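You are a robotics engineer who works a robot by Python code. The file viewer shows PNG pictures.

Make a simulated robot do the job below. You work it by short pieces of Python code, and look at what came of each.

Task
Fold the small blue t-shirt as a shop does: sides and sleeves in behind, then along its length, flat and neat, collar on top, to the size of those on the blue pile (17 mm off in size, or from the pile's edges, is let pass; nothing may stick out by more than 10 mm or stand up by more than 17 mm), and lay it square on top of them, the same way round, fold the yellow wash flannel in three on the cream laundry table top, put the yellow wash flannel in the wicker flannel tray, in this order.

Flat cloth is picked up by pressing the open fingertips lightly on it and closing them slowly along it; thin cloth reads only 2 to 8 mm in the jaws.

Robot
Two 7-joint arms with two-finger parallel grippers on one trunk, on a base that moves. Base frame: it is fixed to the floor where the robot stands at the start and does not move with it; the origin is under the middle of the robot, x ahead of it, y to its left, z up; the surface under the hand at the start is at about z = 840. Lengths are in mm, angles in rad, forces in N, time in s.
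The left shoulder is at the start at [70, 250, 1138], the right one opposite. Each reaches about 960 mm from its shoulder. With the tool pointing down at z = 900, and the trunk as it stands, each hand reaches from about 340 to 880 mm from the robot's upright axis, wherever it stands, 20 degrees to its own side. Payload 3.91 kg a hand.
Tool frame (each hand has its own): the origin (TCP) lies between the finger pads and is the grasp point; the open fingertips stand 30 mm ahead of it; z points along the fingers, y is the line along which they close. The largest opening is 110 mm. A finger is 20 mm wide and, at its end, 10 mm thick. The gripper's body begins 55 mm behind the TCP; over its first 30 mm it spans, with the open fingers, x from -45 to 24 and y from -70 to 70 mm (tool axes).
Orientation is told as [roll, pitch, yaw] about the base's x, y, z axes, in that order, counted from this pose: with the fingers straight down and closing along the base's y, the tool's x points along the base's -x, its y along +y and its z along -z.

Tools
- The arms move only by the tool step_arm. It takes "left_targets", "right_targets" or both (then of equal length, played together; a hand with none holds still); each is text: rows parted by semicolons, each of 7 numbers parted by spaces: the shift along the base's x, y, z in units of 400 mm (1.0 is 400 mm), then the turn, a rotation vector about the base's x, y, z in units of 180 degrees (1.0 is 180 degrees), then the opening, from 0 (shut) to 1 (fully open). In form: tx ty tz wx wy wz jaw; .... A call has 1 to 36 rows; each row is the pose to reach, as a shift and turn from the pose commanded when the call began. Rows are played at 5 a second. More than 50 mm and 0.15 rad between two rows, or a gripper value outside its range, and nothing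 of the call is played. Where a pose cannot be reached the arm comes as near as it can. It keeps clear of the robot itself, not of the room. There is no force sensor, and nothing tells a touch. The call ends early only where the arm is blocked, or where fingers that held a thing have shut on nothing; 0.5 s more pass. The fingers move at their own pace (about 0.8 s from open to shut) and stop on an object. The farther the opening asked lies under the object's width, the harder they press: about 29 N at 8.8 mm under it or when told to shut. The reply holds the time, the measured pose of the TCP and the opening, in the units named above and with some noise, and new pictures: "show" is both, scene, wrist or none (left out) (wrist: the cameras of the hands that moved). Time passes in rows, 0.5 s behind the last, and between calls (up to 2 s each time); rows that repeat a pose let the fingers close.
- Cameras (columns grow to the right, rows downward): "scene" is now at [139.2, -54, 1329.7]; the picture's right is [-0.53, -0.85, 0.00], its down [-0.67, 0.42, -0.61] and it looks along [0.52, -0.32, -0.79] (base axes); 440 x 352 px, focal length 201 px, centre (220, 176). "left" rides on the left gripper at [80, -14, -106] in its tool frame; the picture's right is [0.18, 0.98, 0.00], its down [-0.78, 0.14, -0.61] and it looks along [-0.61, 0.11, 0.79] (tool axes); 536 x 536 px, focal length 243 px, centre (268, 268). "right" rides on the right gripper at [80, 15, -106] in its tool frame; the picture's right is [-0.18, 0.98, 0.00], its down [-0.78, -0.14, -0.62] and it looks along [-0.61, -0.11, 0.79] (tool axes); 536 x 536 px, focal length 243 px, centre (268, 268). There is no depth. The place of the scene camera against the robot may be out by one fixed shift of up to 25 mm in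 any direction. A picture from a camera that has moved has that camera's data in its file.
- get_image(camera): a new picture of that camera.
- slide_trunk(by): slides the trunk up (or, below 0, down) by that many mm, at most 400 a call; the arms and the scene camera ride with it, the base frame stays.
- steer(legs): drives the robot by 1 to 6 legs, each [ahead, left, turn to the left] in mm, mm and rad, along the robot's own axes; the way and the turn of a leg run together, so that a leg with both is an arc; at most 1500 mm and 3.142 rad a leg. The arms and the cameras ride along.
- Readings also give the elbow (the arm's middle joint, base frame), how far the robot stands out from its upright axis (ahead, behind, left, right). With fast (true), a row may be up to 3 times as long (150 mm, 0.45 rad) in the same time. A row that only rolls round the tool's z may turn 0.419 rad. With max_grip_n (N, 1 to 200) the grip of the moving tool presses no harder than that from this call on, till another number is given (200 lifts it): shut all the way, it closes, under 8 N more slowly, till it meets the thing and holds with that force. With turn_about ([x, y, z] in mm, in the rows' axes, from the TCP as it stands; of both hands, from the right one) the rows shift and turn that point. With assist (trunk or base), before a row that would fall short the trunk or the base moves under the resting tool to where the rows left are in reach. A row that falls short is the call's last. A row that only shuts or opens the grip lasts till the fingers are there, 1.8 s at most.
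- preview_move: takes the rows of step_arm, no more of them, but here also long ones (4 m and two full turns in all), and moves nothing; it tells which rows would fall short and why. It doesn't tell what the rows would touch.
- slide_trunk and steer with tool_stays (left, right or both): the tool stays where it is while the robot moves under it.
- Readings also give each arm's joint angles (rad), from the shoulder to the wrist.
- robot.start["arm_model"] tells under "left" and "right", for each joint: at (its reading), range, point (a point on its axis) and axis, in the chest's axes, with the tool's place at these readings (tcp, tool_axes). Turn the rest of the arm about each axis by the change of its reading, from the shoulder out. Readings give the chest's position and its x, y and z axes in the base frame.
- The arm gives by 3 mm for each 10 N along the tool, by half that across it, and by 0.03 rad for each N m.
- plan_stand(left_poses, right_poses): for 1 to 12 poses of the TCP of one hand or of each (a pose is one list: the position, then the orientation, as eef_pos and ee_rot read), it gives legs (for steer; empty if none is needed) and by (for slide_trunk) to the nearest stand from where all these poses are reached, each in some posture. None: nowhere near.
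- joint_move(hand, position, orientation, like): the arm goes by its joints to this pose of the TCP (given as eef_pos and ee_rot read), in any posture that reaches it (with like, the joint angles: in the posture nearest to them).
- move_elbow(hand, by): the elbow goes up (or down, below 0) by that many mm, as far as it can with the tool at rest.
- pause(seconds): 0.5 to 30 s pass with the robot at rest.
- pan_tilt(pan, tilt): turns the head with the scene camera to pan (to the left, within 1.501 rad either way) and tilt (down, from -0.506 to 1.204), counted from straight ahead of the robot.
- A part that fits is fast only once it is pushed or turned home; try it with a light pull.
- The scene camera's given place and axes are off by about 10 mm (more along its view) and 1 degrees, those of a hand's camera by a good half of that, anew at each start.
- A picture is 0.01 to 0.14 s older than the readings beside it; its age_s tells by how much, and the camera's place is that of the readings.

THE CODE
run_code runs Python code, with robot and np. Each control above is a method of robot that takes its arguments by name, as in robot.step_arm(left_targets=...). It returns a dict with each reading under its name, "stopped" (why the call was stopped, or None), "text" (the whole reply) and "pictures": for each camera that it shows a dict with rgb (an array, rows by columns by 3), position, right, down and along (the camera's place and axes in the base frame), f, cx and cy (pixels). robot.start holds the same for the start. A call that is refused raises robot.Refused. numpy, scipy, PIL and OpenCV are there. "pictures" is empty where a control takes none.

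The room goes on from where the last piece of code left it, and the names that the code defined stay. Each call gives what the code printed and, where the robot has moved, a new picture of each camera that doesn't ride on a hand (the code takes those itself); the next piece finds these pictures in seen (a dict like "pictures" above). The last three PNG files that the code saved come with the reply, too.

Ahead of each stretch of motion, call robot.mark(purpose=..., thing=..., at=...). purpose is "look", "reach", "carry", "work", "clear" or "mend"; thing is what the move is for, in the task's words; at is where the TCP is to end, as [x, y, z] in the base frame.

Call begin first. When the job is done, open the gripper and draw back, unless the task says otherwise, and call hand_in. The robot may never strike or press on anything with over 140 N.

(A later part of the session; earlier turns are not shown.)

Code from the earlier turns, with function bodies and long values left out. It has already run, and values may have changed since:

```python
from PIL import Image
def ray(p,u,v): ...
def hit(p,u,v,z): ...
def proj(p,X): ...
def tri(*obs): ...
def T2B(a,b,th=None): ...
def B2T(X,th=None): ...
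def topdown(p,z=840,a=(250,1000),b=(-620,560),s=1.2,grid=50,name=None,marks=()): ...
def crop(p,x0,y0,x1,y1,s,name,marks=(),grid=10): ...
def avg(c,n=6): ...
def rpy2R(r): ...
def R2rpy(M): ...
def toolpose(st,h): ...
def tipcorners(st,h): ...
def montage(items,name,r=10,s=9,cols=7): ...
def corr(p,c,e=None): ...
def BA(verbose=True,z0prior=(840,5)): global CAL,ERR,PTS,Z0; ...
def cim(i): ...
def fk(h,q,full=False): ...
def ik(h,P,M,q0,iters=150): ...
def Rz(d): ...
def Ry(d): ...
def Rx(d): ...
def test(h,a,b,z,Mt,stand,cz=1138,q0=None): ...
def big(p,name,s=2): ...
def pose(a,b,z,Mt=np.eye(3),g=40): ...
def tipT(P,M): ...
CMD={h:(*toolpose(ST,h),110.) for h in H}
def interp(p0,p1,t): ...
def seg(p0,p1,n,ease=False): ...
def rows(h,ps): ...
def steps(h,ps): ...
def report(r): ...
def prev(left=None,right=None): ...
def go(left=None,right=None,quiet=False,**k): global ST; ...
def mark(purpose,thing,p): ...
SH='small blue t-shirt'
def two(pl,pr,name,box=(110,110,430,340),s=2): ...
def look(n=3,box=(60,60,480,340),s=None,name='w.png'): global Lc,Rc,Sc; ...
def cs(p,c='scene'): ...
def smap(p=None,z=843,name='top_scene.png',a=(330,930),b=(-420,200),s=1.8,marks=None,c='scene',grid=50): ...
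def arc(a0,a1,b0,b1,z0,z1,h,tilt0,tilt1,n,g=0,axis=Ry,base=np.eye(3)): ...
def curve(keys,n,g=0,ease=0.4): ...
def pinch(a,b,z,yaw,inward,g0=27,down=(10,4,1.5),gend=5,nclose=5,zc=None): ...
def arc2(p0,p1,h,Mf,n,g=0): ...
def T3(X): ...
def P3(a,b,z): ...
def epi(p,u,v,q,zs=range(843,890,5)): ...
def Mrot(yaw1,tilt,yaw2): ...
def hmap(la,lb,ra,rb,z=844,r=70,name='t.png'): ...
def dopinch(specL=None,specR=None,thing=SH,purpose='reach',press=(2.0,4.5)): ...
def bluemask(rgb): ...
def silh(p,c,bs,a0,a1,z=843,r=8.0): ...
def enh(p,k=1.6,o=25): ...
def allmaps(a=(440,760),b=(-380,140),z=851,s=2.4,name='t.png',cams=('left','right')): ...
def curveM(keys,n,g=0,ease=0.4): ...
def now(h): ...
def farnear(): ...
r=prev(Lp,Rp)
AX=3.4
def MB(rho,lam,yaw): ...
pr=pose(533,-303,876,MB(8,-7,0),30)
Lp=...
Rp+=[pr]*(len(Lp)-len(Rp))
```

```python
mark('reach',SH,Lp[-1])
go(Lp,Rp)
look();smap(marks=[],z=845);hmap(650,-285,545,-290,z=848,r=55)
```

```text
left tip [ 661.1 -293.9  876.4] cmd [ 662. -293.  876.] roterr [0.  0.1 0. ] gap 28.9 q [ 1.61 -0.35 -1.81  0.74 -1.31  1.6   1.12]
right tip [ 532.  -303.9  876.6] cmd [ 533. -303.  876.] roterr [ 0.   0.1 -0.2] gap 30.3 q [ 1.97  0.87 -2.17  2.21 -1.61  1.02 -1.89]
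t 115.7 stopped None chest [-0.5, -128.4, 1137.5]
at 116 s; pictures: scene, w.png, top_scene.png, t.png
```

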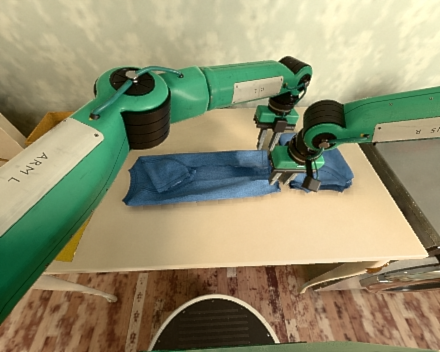

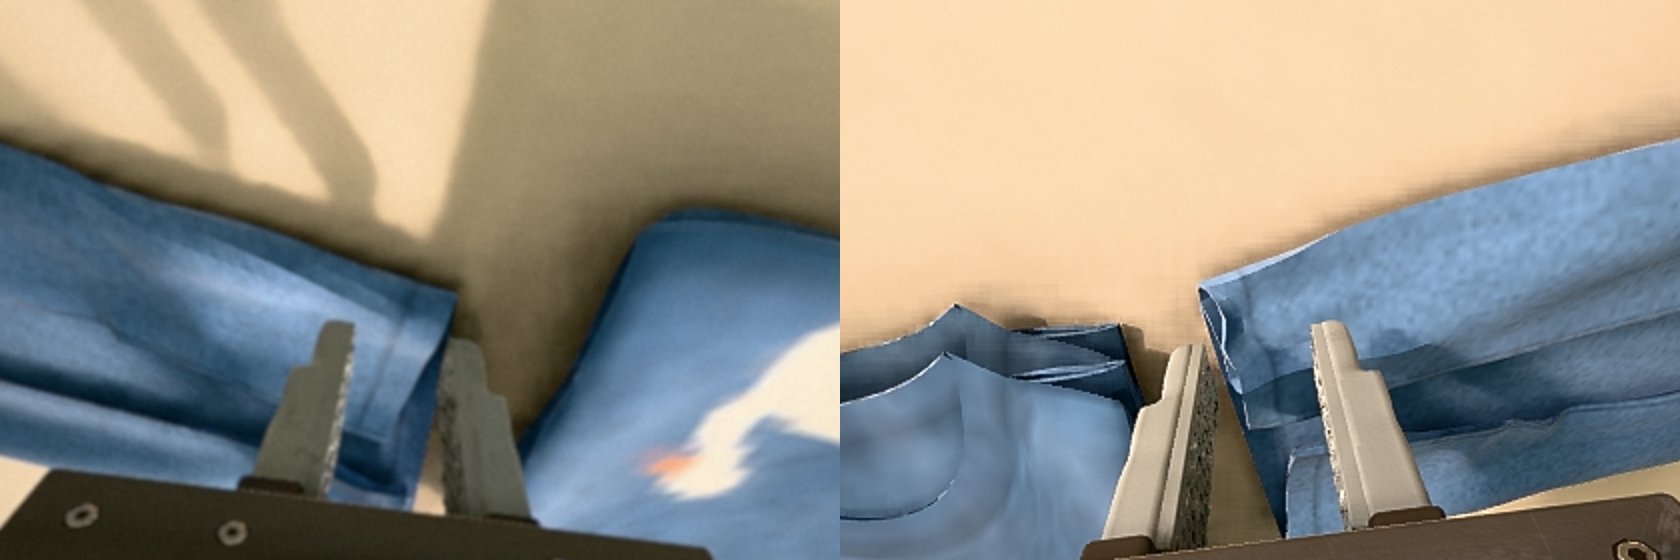

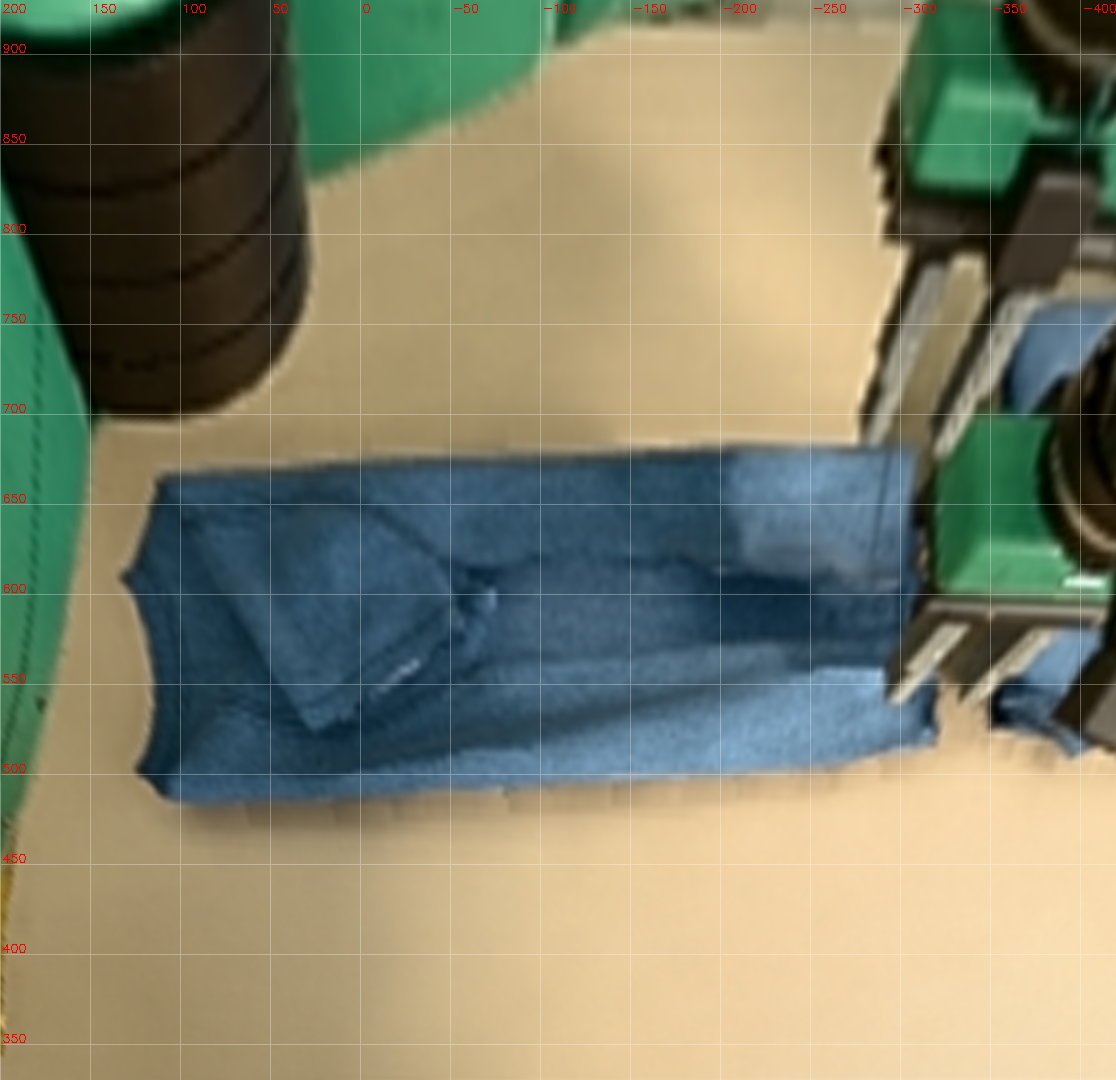

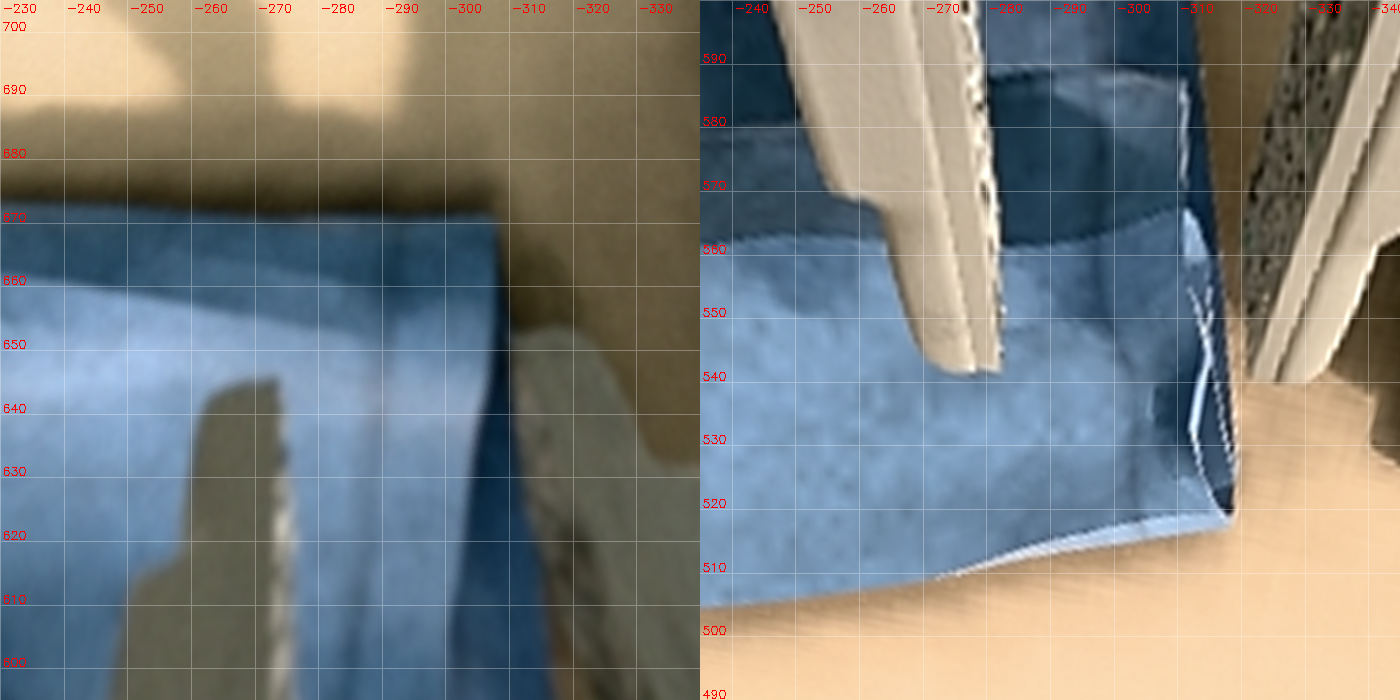

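```python
dopinch(dict(a=658,b=-294,z=845,yaw=MB(8,7,180),inward=90+AX,g0=30,gend=5,nclose=5,down=(18,8,3)),
        dict(a=536,b=-304,z=846,yaw=MB(8,-7,0),inward=90+AX,g0=30,gend=5,nclose=5,down=(18,8,3)),press=(1.8,4.5))
look();smap(marks=[],z=845);
```

```text
left tip [ 657.4 -295.1  847.7] cmd [ 658. -294.  845.] roterr [0. 0. 0.] gap 28.9 q [ 1.56 -0.35 -1.83  0.74 -1.33  1.57  1.12]
right tip [ 534.6 -303.9  849.1] cmd [ 536. -304.  846.] roterr [-0.1 -0.1 -0.3] gap 30.4 q [ 1.89  0.87 -2.17  2.19 -1.69  1.   -1.87]
t 117.0 stopped None chest [-1.1, -127.7, 1137.2]
left pressed by 2.7
right pressed by 3.1
left tip [ 656.3 -283.3  847.3] cmd [ 657.3 -281.5  845. ] roterr [-0.   0.1 -0. ] gap 5.2 q [ 1.57 -0.31 -1.83  0.8  -1.34  1.56  1.14]
right tip [ 533.5 -291.6  848.2] cmd [ 535.3 -291.5  846. ] roterr [-0.1 -0.2 -0.3] gap 5.2 q [ 1.88  0.84 -2.16  2.19 -1.7   1.   -1.83]
t 123.6 stopped None chest [-0.9, -127.9, 1137.1]
at 124 s; pictures: scene, w.png, top_scene.png
```

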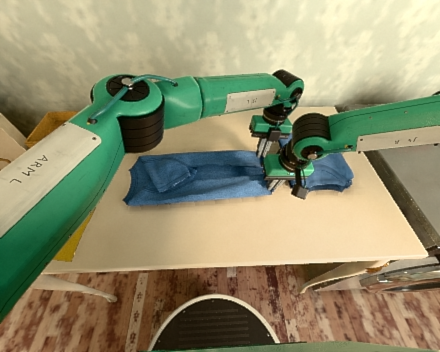

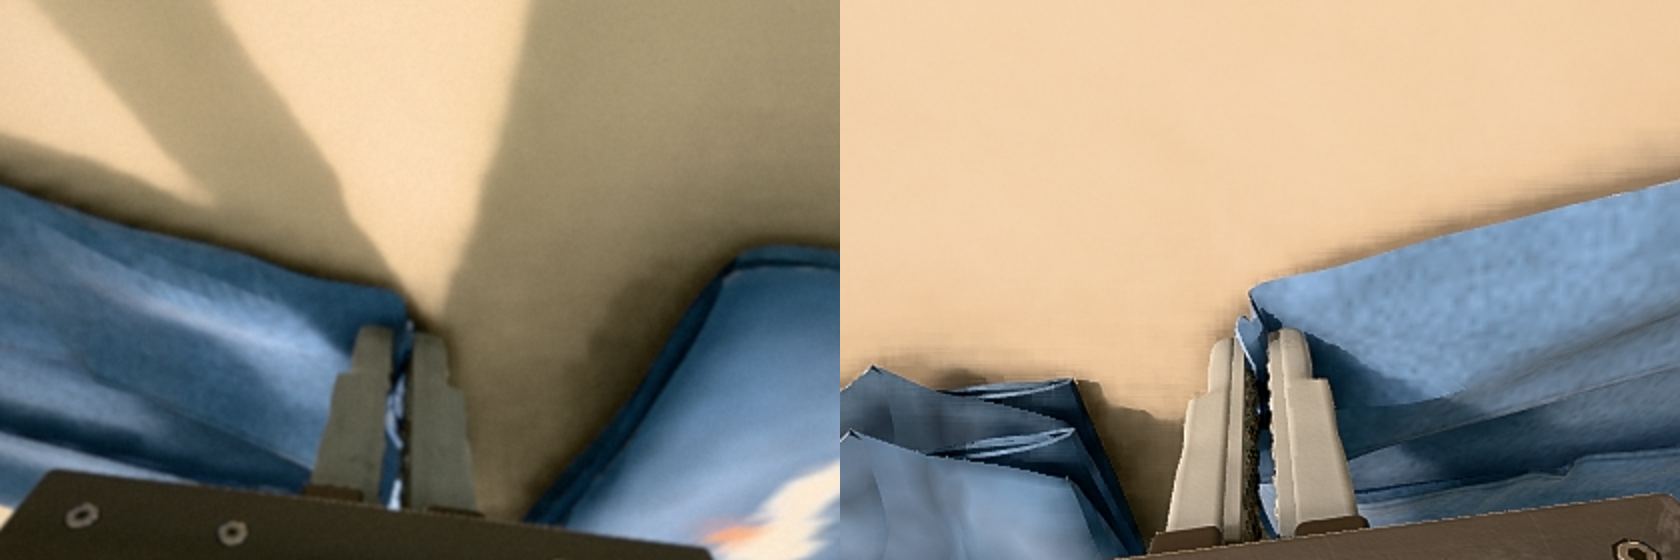

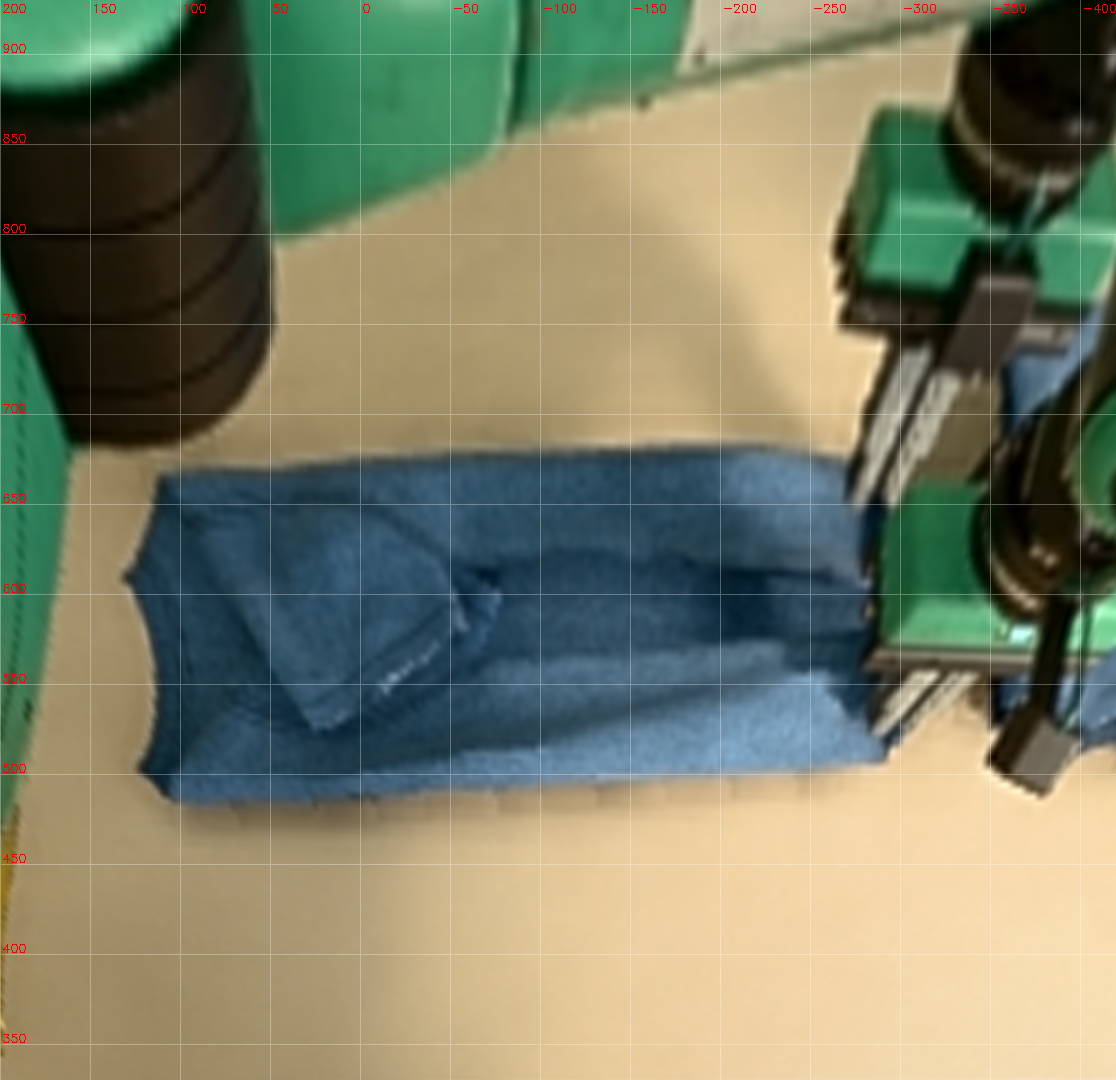

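```python
n=22
Lp=arc2((657.3,-281.5,848),(642,72,872),142,lambda s:MB(8+(-35-8)*s,7,180),n)
Rp=arc2((535.3,-291.5,849),(519,63,872),142,lambda s:MB(8+(-28-8)*s,-7,0),n)
r=prev(Lp,Rp)
if 'every row' in r['text']:
    mark('work',SH,Lp[-1])
    go(Lp,Rp)
    look(box=(0,0,536,360));smap(marks=[],z=850);big(Lc,'left.png');big(Rc,'right.png')
```

```text
left 22 [32.2    0.042]
right 22 [32.109  0.035]
every row is in reach
left tip [640.4  71.9 872.8] cmd [642.  72. 872.] roterr [-0.1 -0.1 -0.1] gap 5.0 q [ 1.4   0.88 -1.54  1.66 -1.14  1.15  0.64]
right tip [517.7  64.1 872.8] cmd [519.  63. 872.] roterr [ 0.2 -0.2 -0.1] gap 3.1 q [ 1.75 -0.4  -1.94  1.29 -1.41  1.69 -1.59]
t 129.2 stopped None chest [1.5, -124.0, 1138.0]
at 129 s; pictures: scene, top_scene.png, left.png, right.png
```

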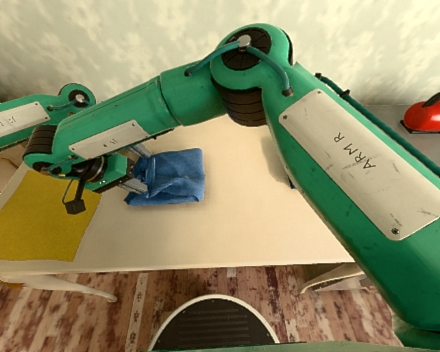

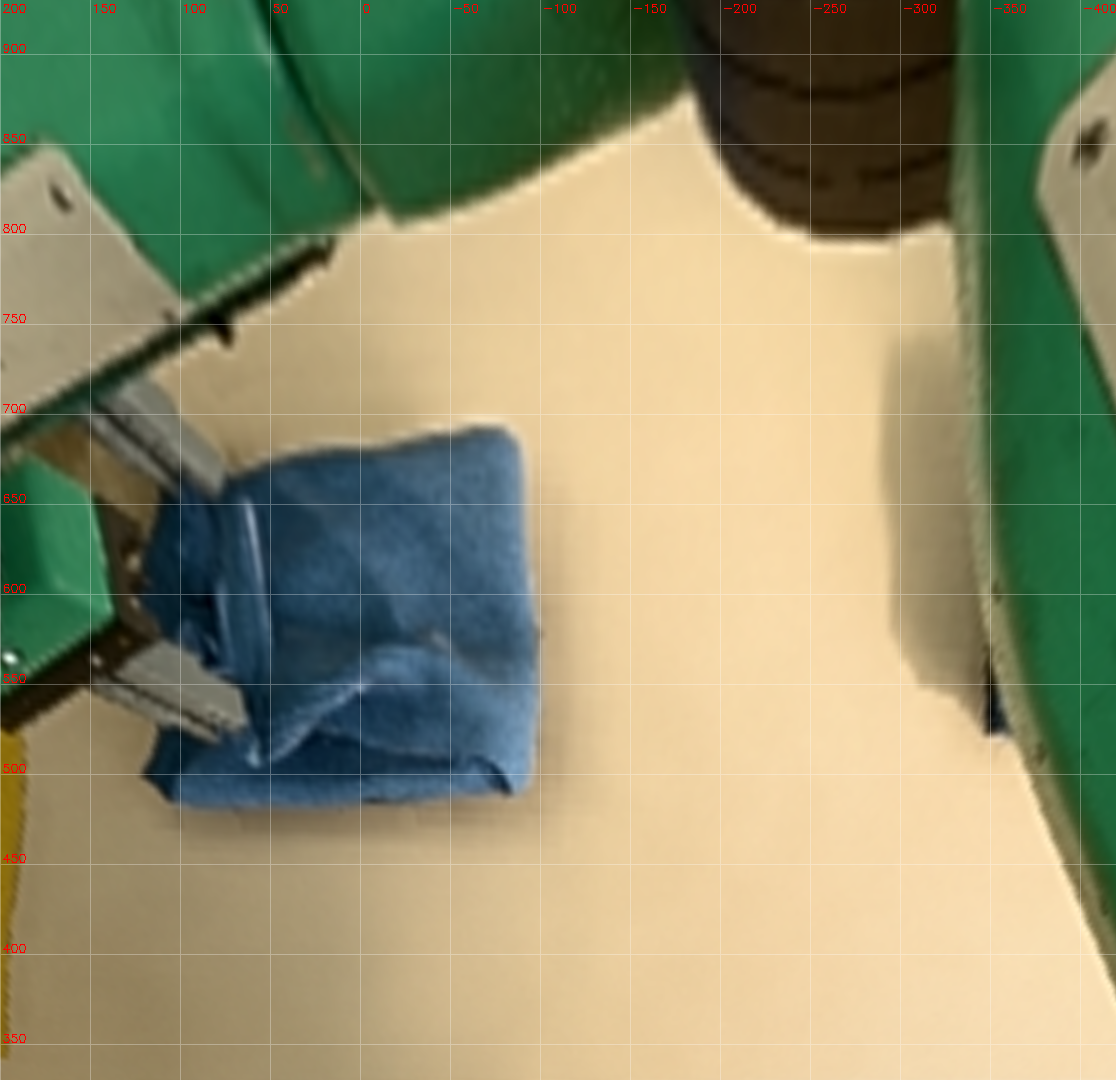

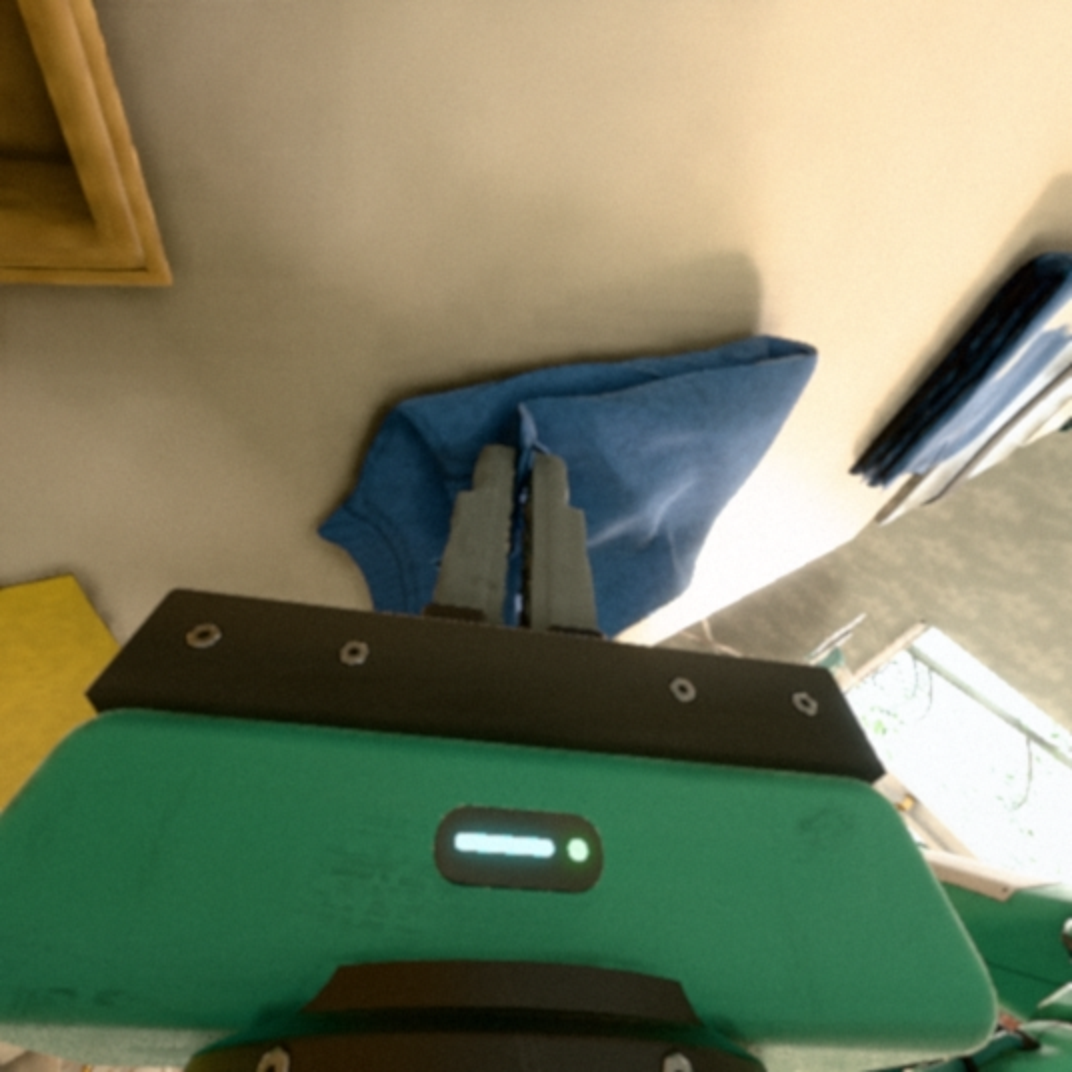

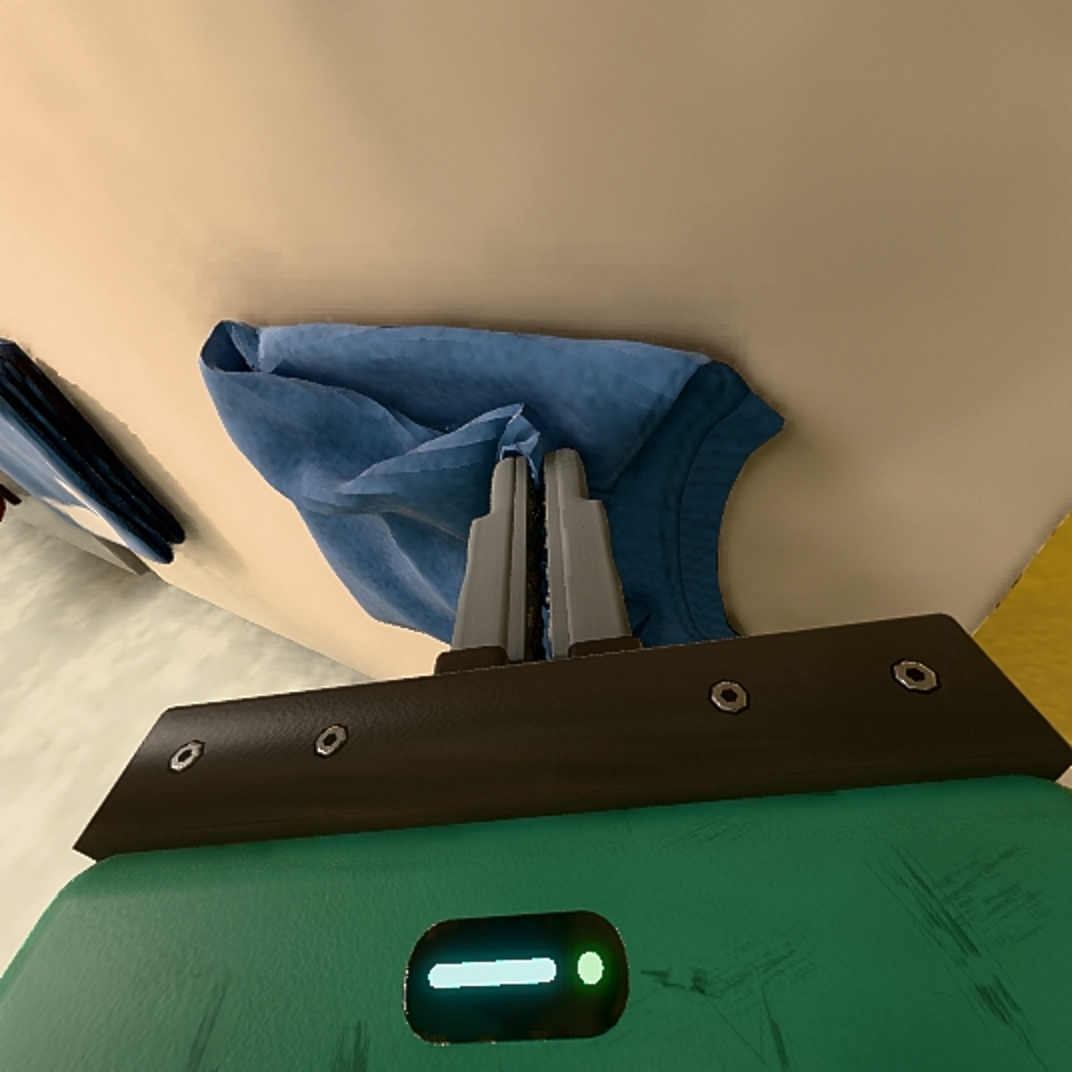

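```python
S8=avg('scene',10);R8=avg('right',6);L8=avg('left',6)
crop(enh(S8,1.9,20),110,135,215,215,13,'c1.png')
crop(enh(R8,2.0,15),90,140,400,330,5,'c2.png')
crop(enh(L8,2.0,15),150,150,420,330,5,'c3.png')
Sq,Rq,Lq=cs(S8),cs(R8,'right'),cs(L8,'left')
for n_,q,u,v in [('R roll outer',Rq,100,180),('R roll bottom',Rq,110,160),('R neck',Rq,392,213),('L roll outer',Lq,409,177),('L roll bot',Lq,381,167),('L neck',Lq,159,265)]:
    print(n_,[T3(hit(q,u,v,z)).tolist() for z in (843,853,863,873)])
```

```text
R roll outer [[513.7, -135.3, 843.0], [506.6, -114.9, 853.0], [499.5, -94.5, 863.0], [492.3, -74.0, 873.0]]
R roll bottom [[492.0, -100.0, 843.0], [486.6, -82.4, 853.0], [481.2, -64.7, 863.0], [475.7, -47.1, 873.0]]
R neck [[506.3, 125.1, 843.0], [499.7, 124.9, 853.0], [493.2, 124.8, 863.0], [486.6, 124.6, 873.0]]
L roll outer [[653.3, -154.5, 843.0], [659.7, -129.9, 853.0], [666.2, -105.4, 863.0], [672.6, -80.9, 873.0]]
L roll bot [[667.6, -82.6, 843.0], [672.9, -63.8, 853.0], [678.2, -44.9, 863.0], [683.5, -26.1, 873.0]]
L neck [[606.2, 128.5, 843.0], [616.3, 130.7, 853.0], [626.5, 132.9, 863.0], [636.6, 135.1, 873.0]]
at 129 s; pictures: c1.png, c2.png, c3.png
```

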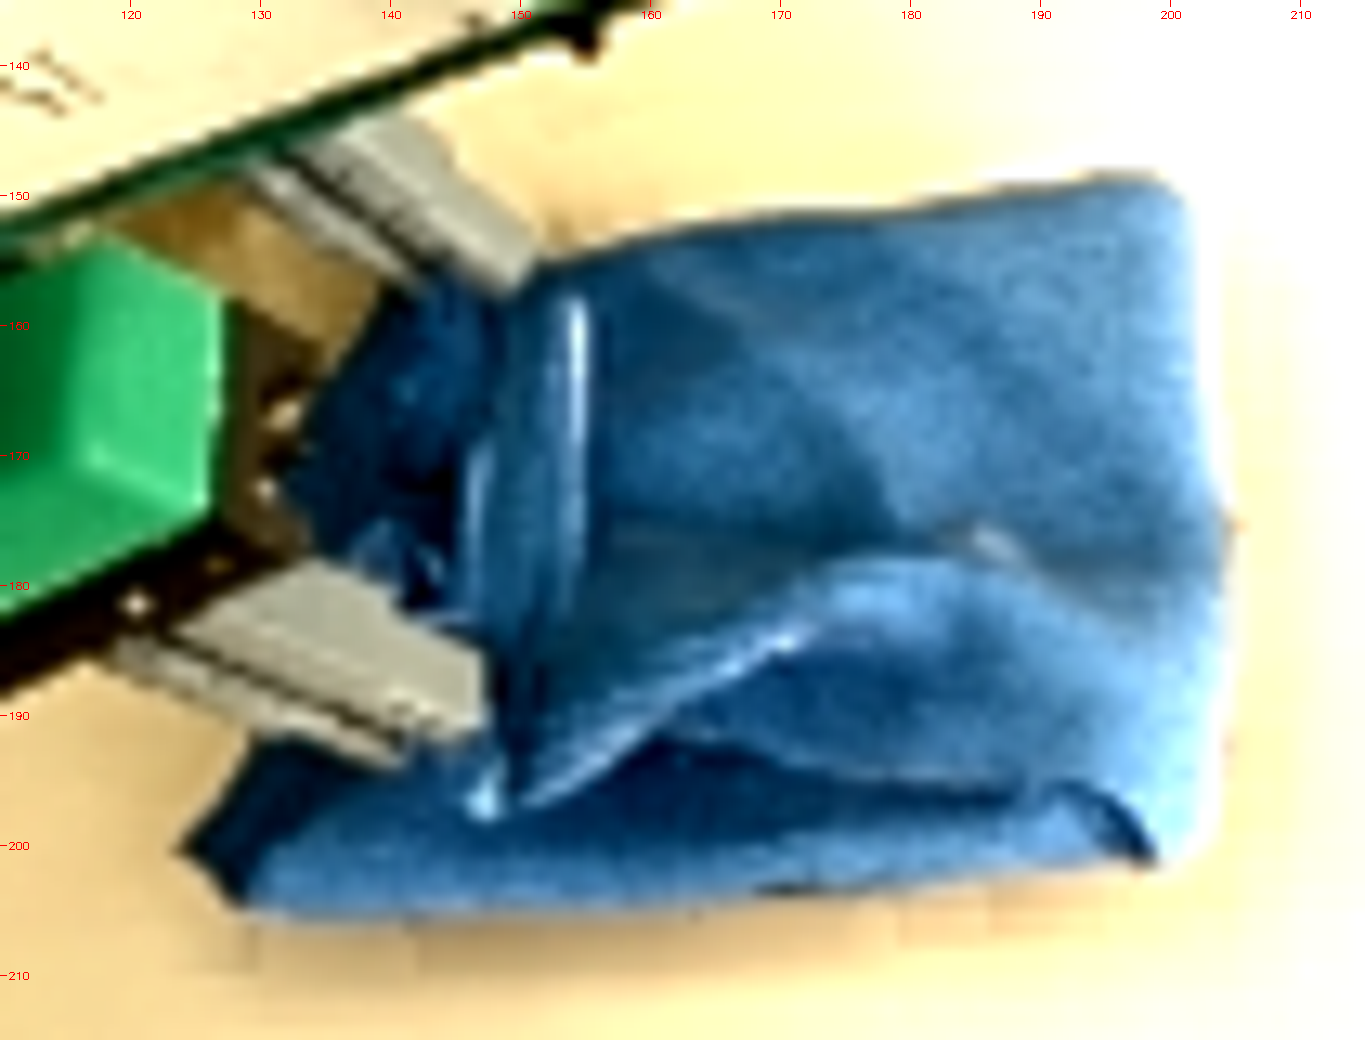

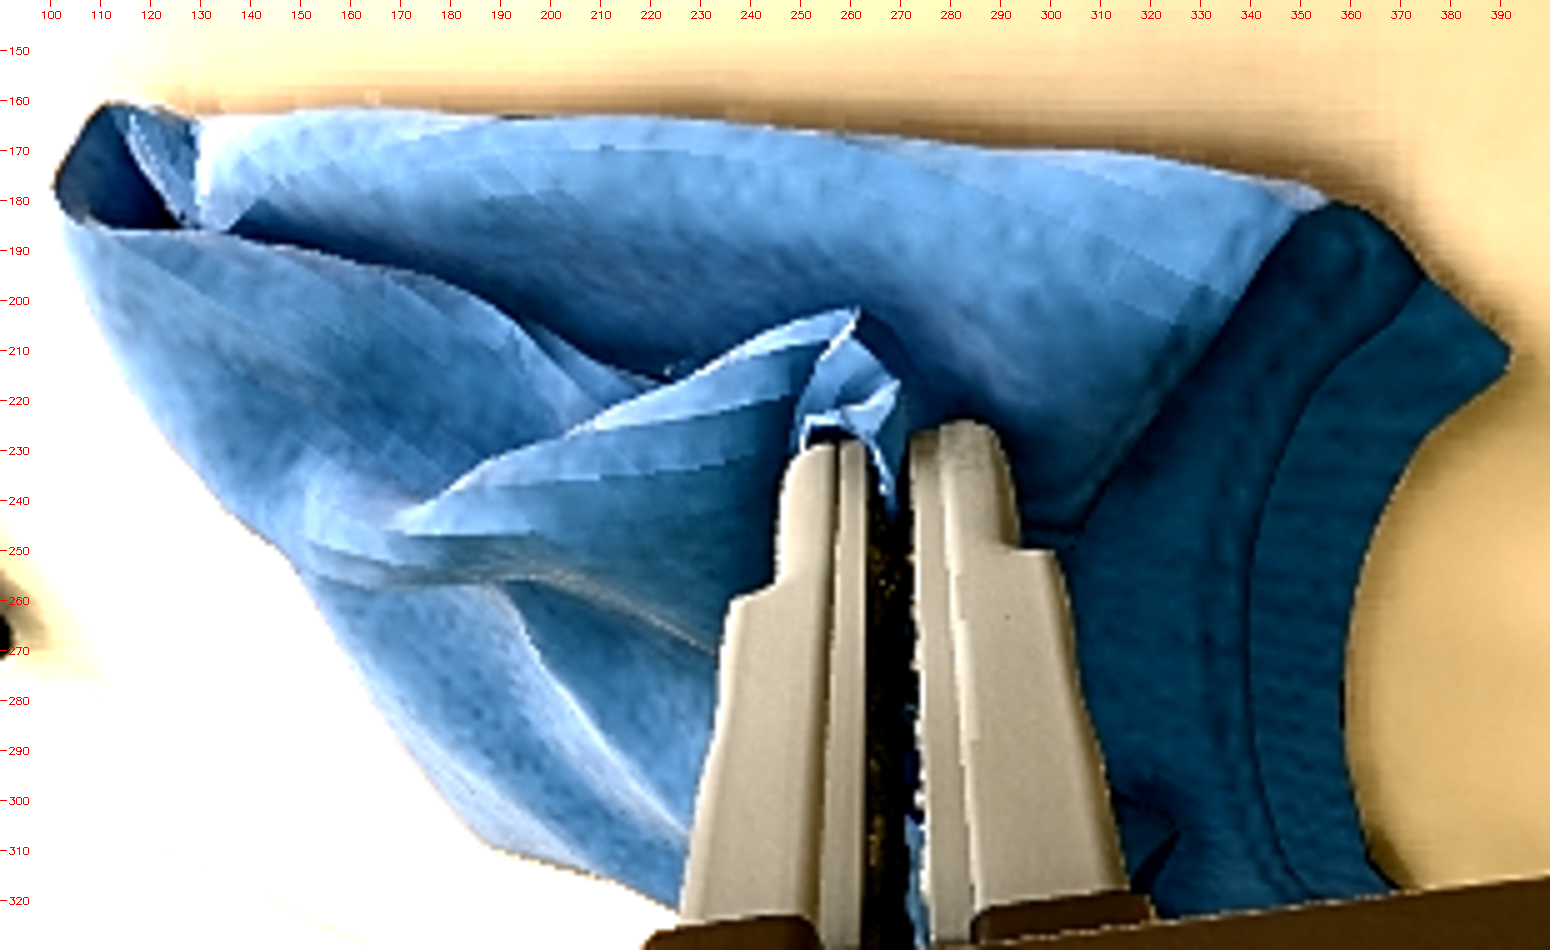

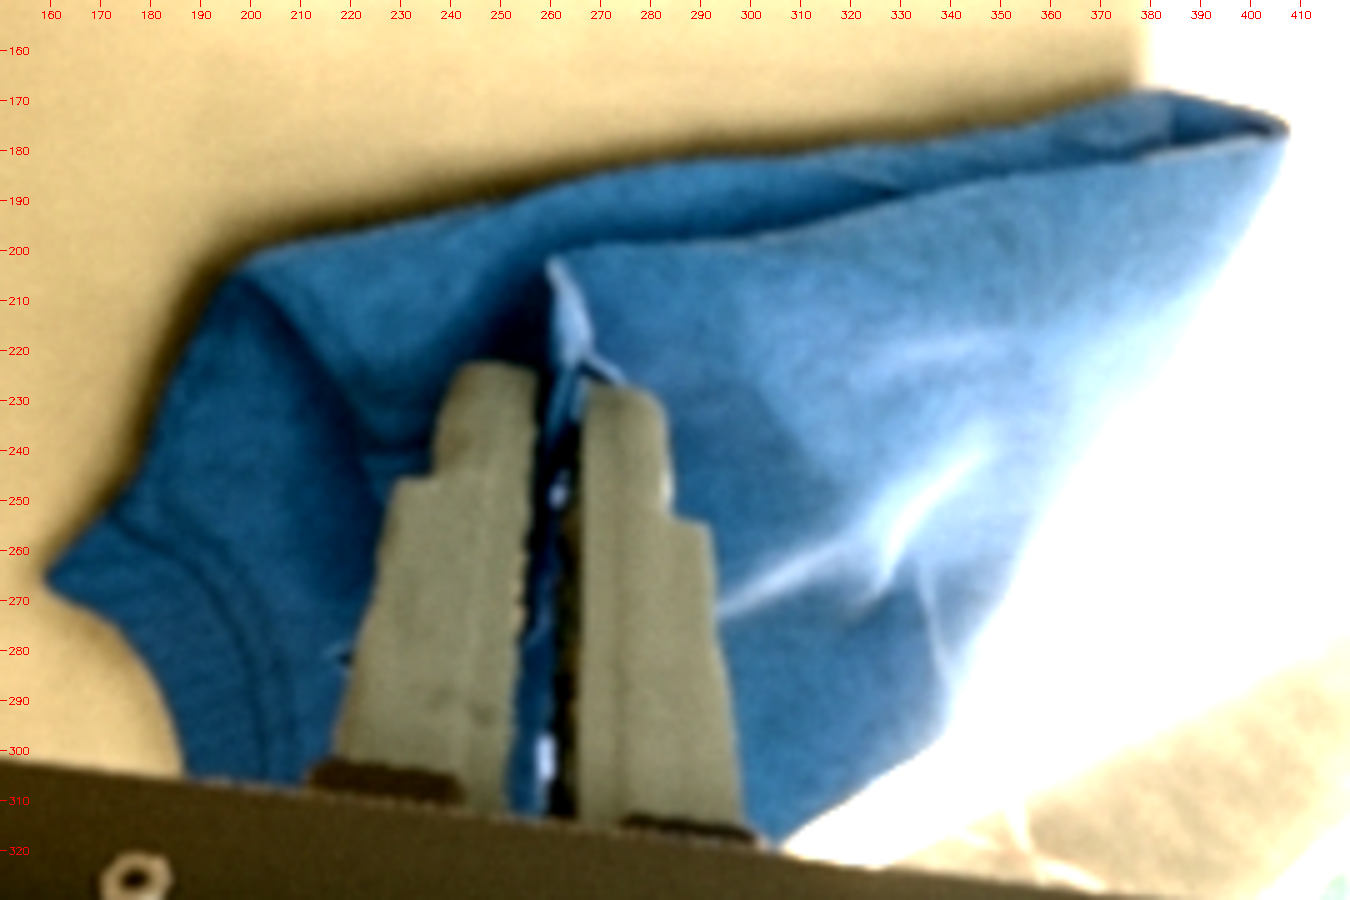

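```python
Lp=seg(CMD['left'],pose(643,84,874,MB(-35,7,180),0),5)
Rp=seg(CMD['right'],pose(511,83,876,MB(-24,-7,0),0),5)
r=prev(Lp,Rp)
def detail():
    global S8,R8,L8
    look(4);S8,R8,L8=Sc,Rc,Lc
    crop(enh(R8,2.0,15),70,120,400,330,4,'c2.png')
    crop(enh(L8,2.0,15),140,140,440,330,4,'c3.png')
    a=np.array(Image.open('c2.png'));b=np.array(Image.open('c3.png'));W=max(a.shape[1],b.shape[1])
    pad=lambda x:np.pad(x,((0,0),(0,W-x.shape[1]),(0,0)))
    Image.fromarray(np.vstack([pad(a),pad(b)])).save('c2.png')
    im=topdown(cs(dict(Sc,rgb=enh(avg('scene',8),1.7,20))),z=855,a=(440,720),b=(-140,170),s=3.5,grid=20,name='t.png')
if 'every row' in r['text']:
    mark('work',SH,Lp[-1])
    go(Lp,Rp);detail()
```

```text
left 5 [2.441 0.   ]
right 5 [4.083 0.014]
every row is in reach
left tip [642.2  84.2 875. ] cmd [643.  84. 874.] roterr [-0.1  0.1 -0.1] gap 5.0 q [ 1.4   0.9  -1.53  1.64 -1.13  1.17  0.61]
right tip [510.1  83.6 876.9] cmd [511.  83. 876.] roterr [-0.2 -0.1 -0.2] gap 3.1 q [ 1.75 -0.41 -1.91  1.28 -1.41  1.66 -1.58]
t 130.6 stopped None chest [1.6, -123.9, 1138.0]
at 131 s; pictures: scene, c3.png, c2.png, t.png
```

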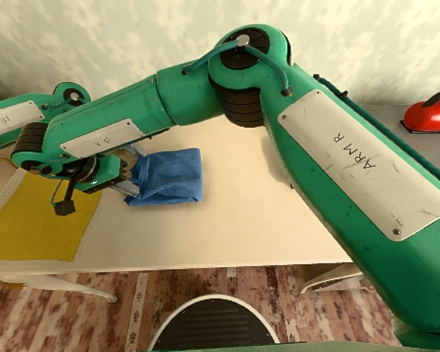

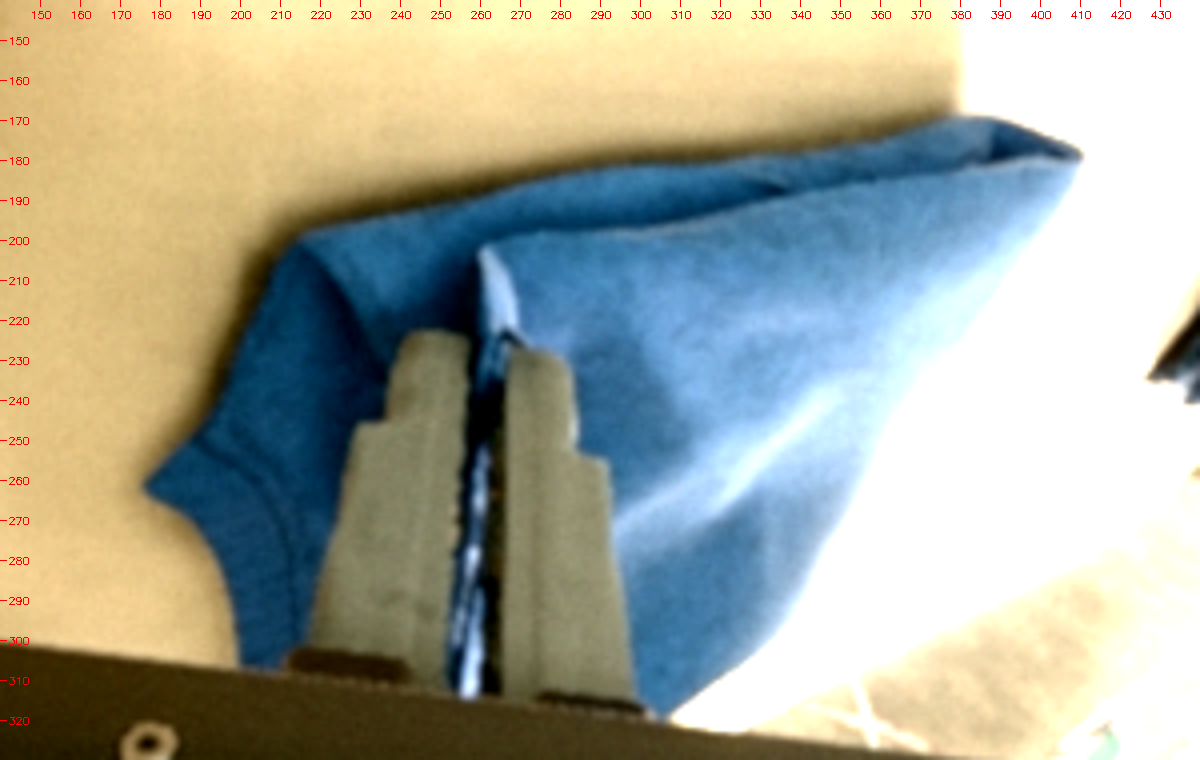

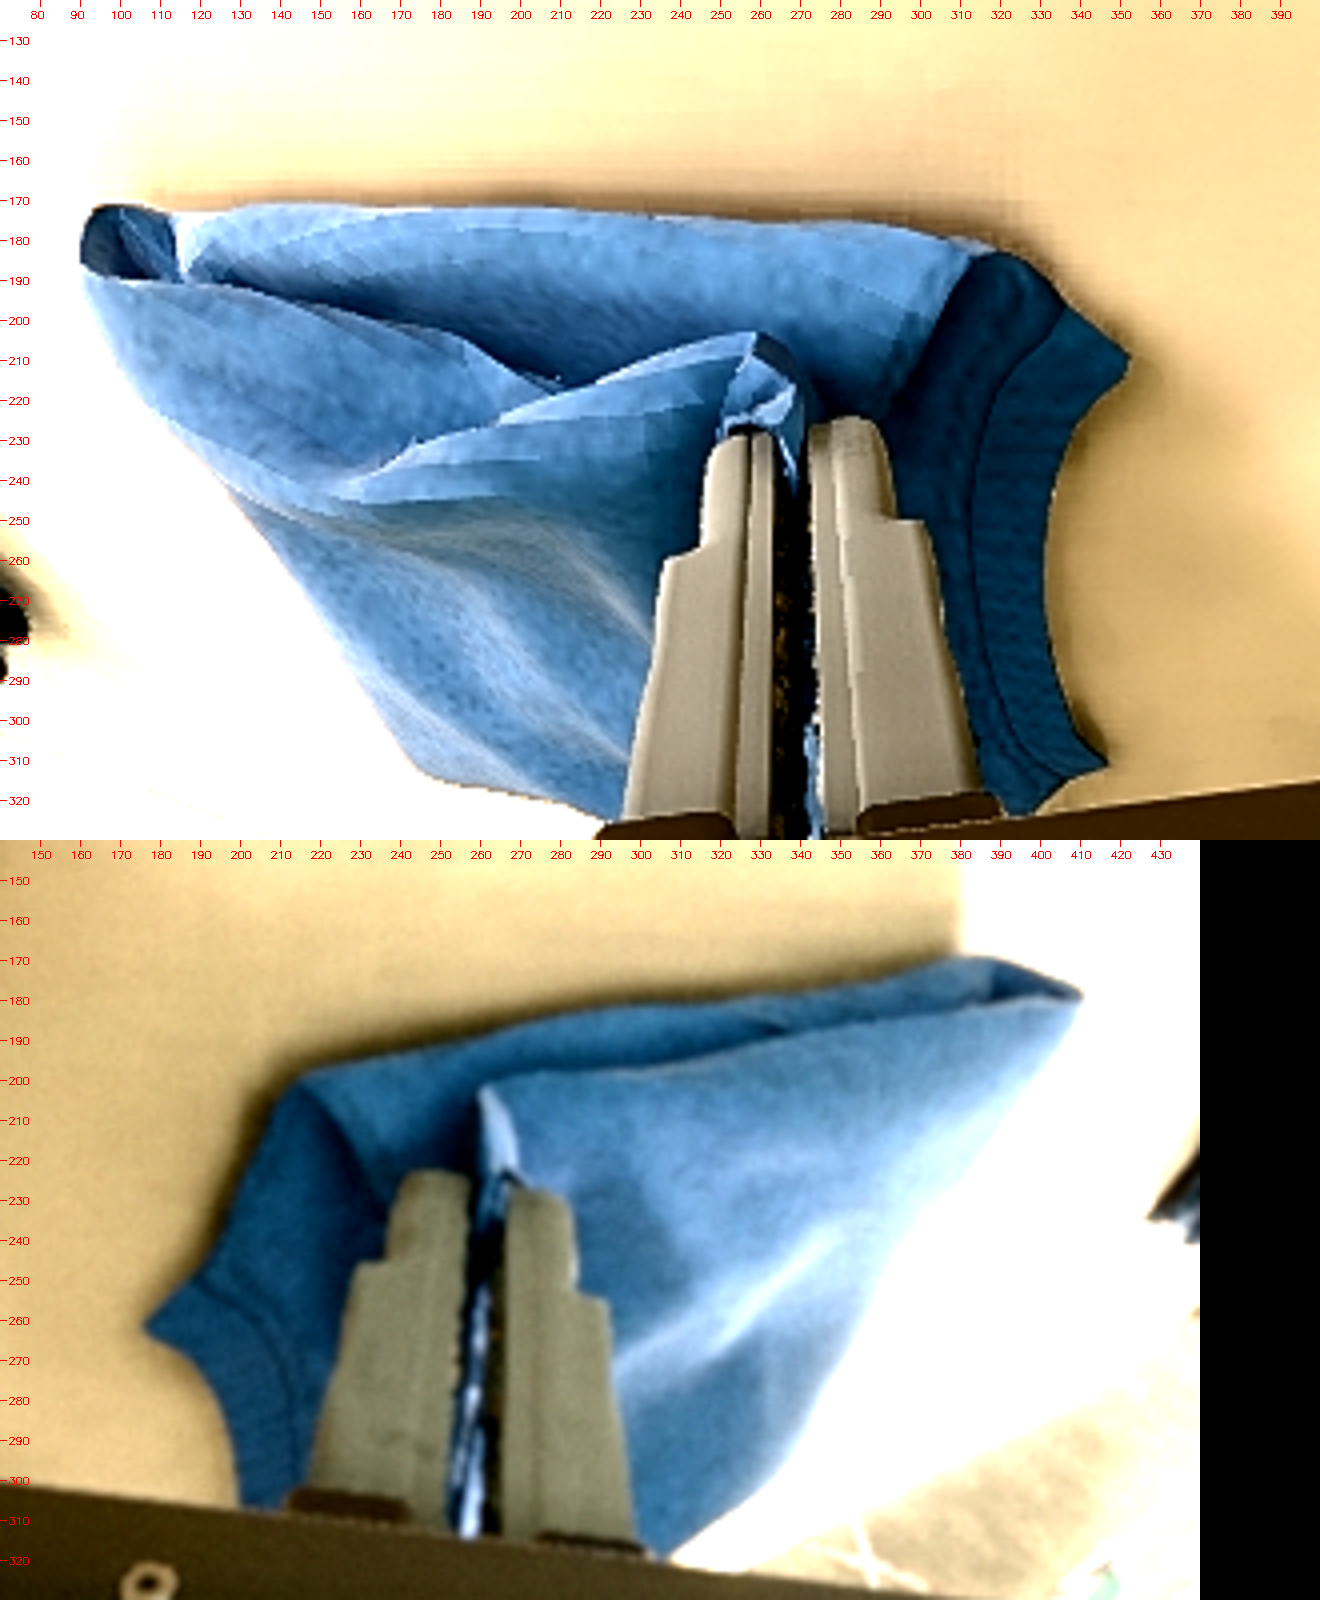

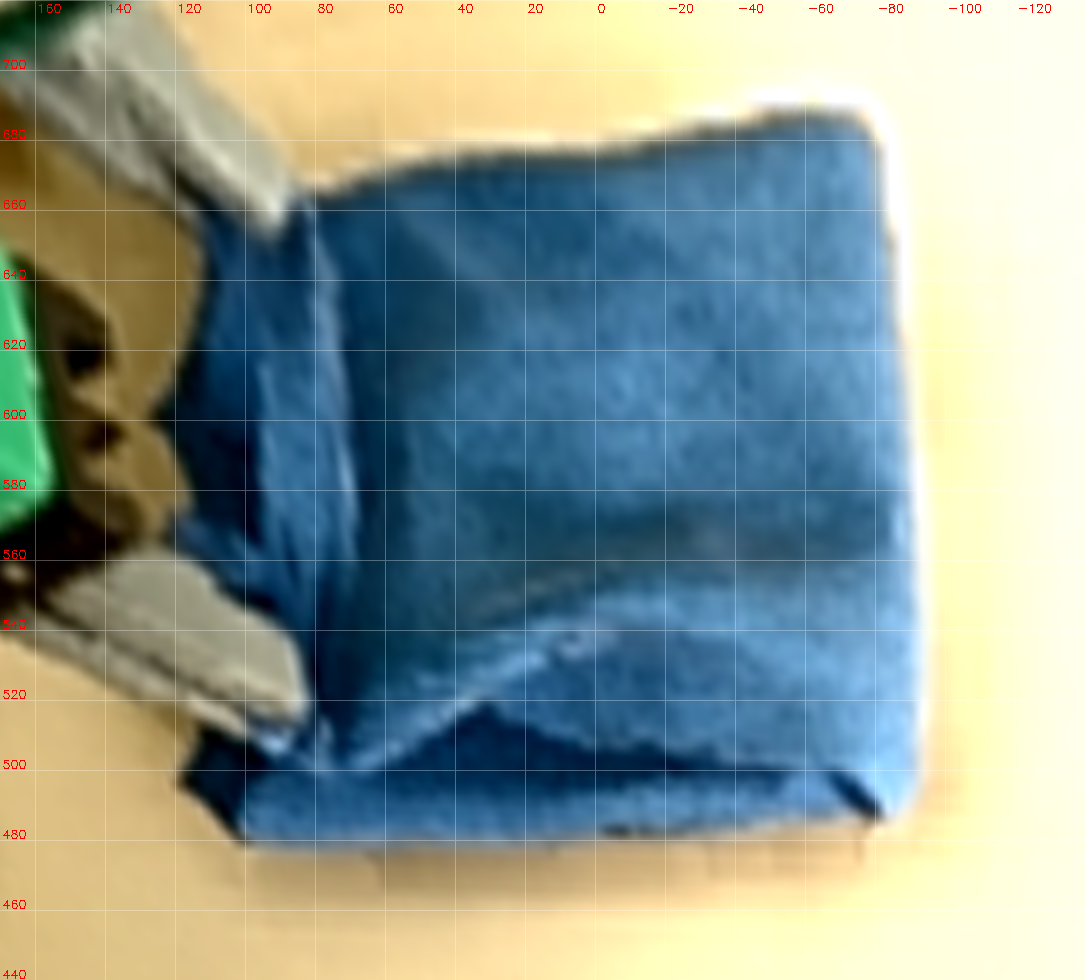

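```python
Lp=[pose(643,85,869,MB(-35,7,180),0),pose(643,86,869,MB(-35,7,180),16),pose(642.5,96,868,MB(-35,7,180),17),pose(642,109,868,MB(-35,7,180),17),pose(641,122,871,MB(-34,7,180),17),pose(640,131,888,MB(-29,6,180),20),pose(638,135,915,MB(-22,5,180),26)]
Rp=[pose(511,83,869,MB(-24,-7,0),0),pose(511,84,869,MB(-24,-7,0),15),pose(510.5,94,868,MB(-21,-7,0),16),pose(510,106,868,MB(-17,-7,0),16),pose(509,117,871,MB(-13,-7,0),16),pose(509,122,888,MB(-9,-7,0),20),pose(510,112,915,MB(-5,-7,0),26)]
r=prev(Lp,Rp)
if 'every row' in r['text']:
    mark('clear',SH,Lp[-1])
    go(Lp,Rp);look(4,box=(0,0,536,360))
    big(dict(rgb=enh(Rc,1.7,15)),'right.png');big(dict(rgb=enh(Lc,1.7,15)),'left.png')
    topdown(cs(dict(Sc,rgb=enh(avg('scene',8),1.7,20))),z=855,a=(440,720),b=(-140,170),s=3.5,grid=20,name='t.png')
```

```text
left 7 [28.718  0.123]
right 7 [29.823  0.07 ]
every row is in reach
left tip [636.7 133.9 915.6] cmd [638. 135. 915.] roterr [-0.1  0.2  0.1] gap 25.9 q [ 1.55  0.94 -1.58  1.7  -1.25  1.33  0.74]
right tip [508.1 112.3 915.9] cmd [510. 112. 915.] roterr [-0.2 -0.  -0. ] gap 26.2 q [ 1.78 -0.26 -1.77  1.44 -1.46  1.45 -1.51]
t 138.1 stopped None chest [1.7, -124.0, 1138.7]
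at 138 s; pictures: scene, right.png, left.png, t.png
```

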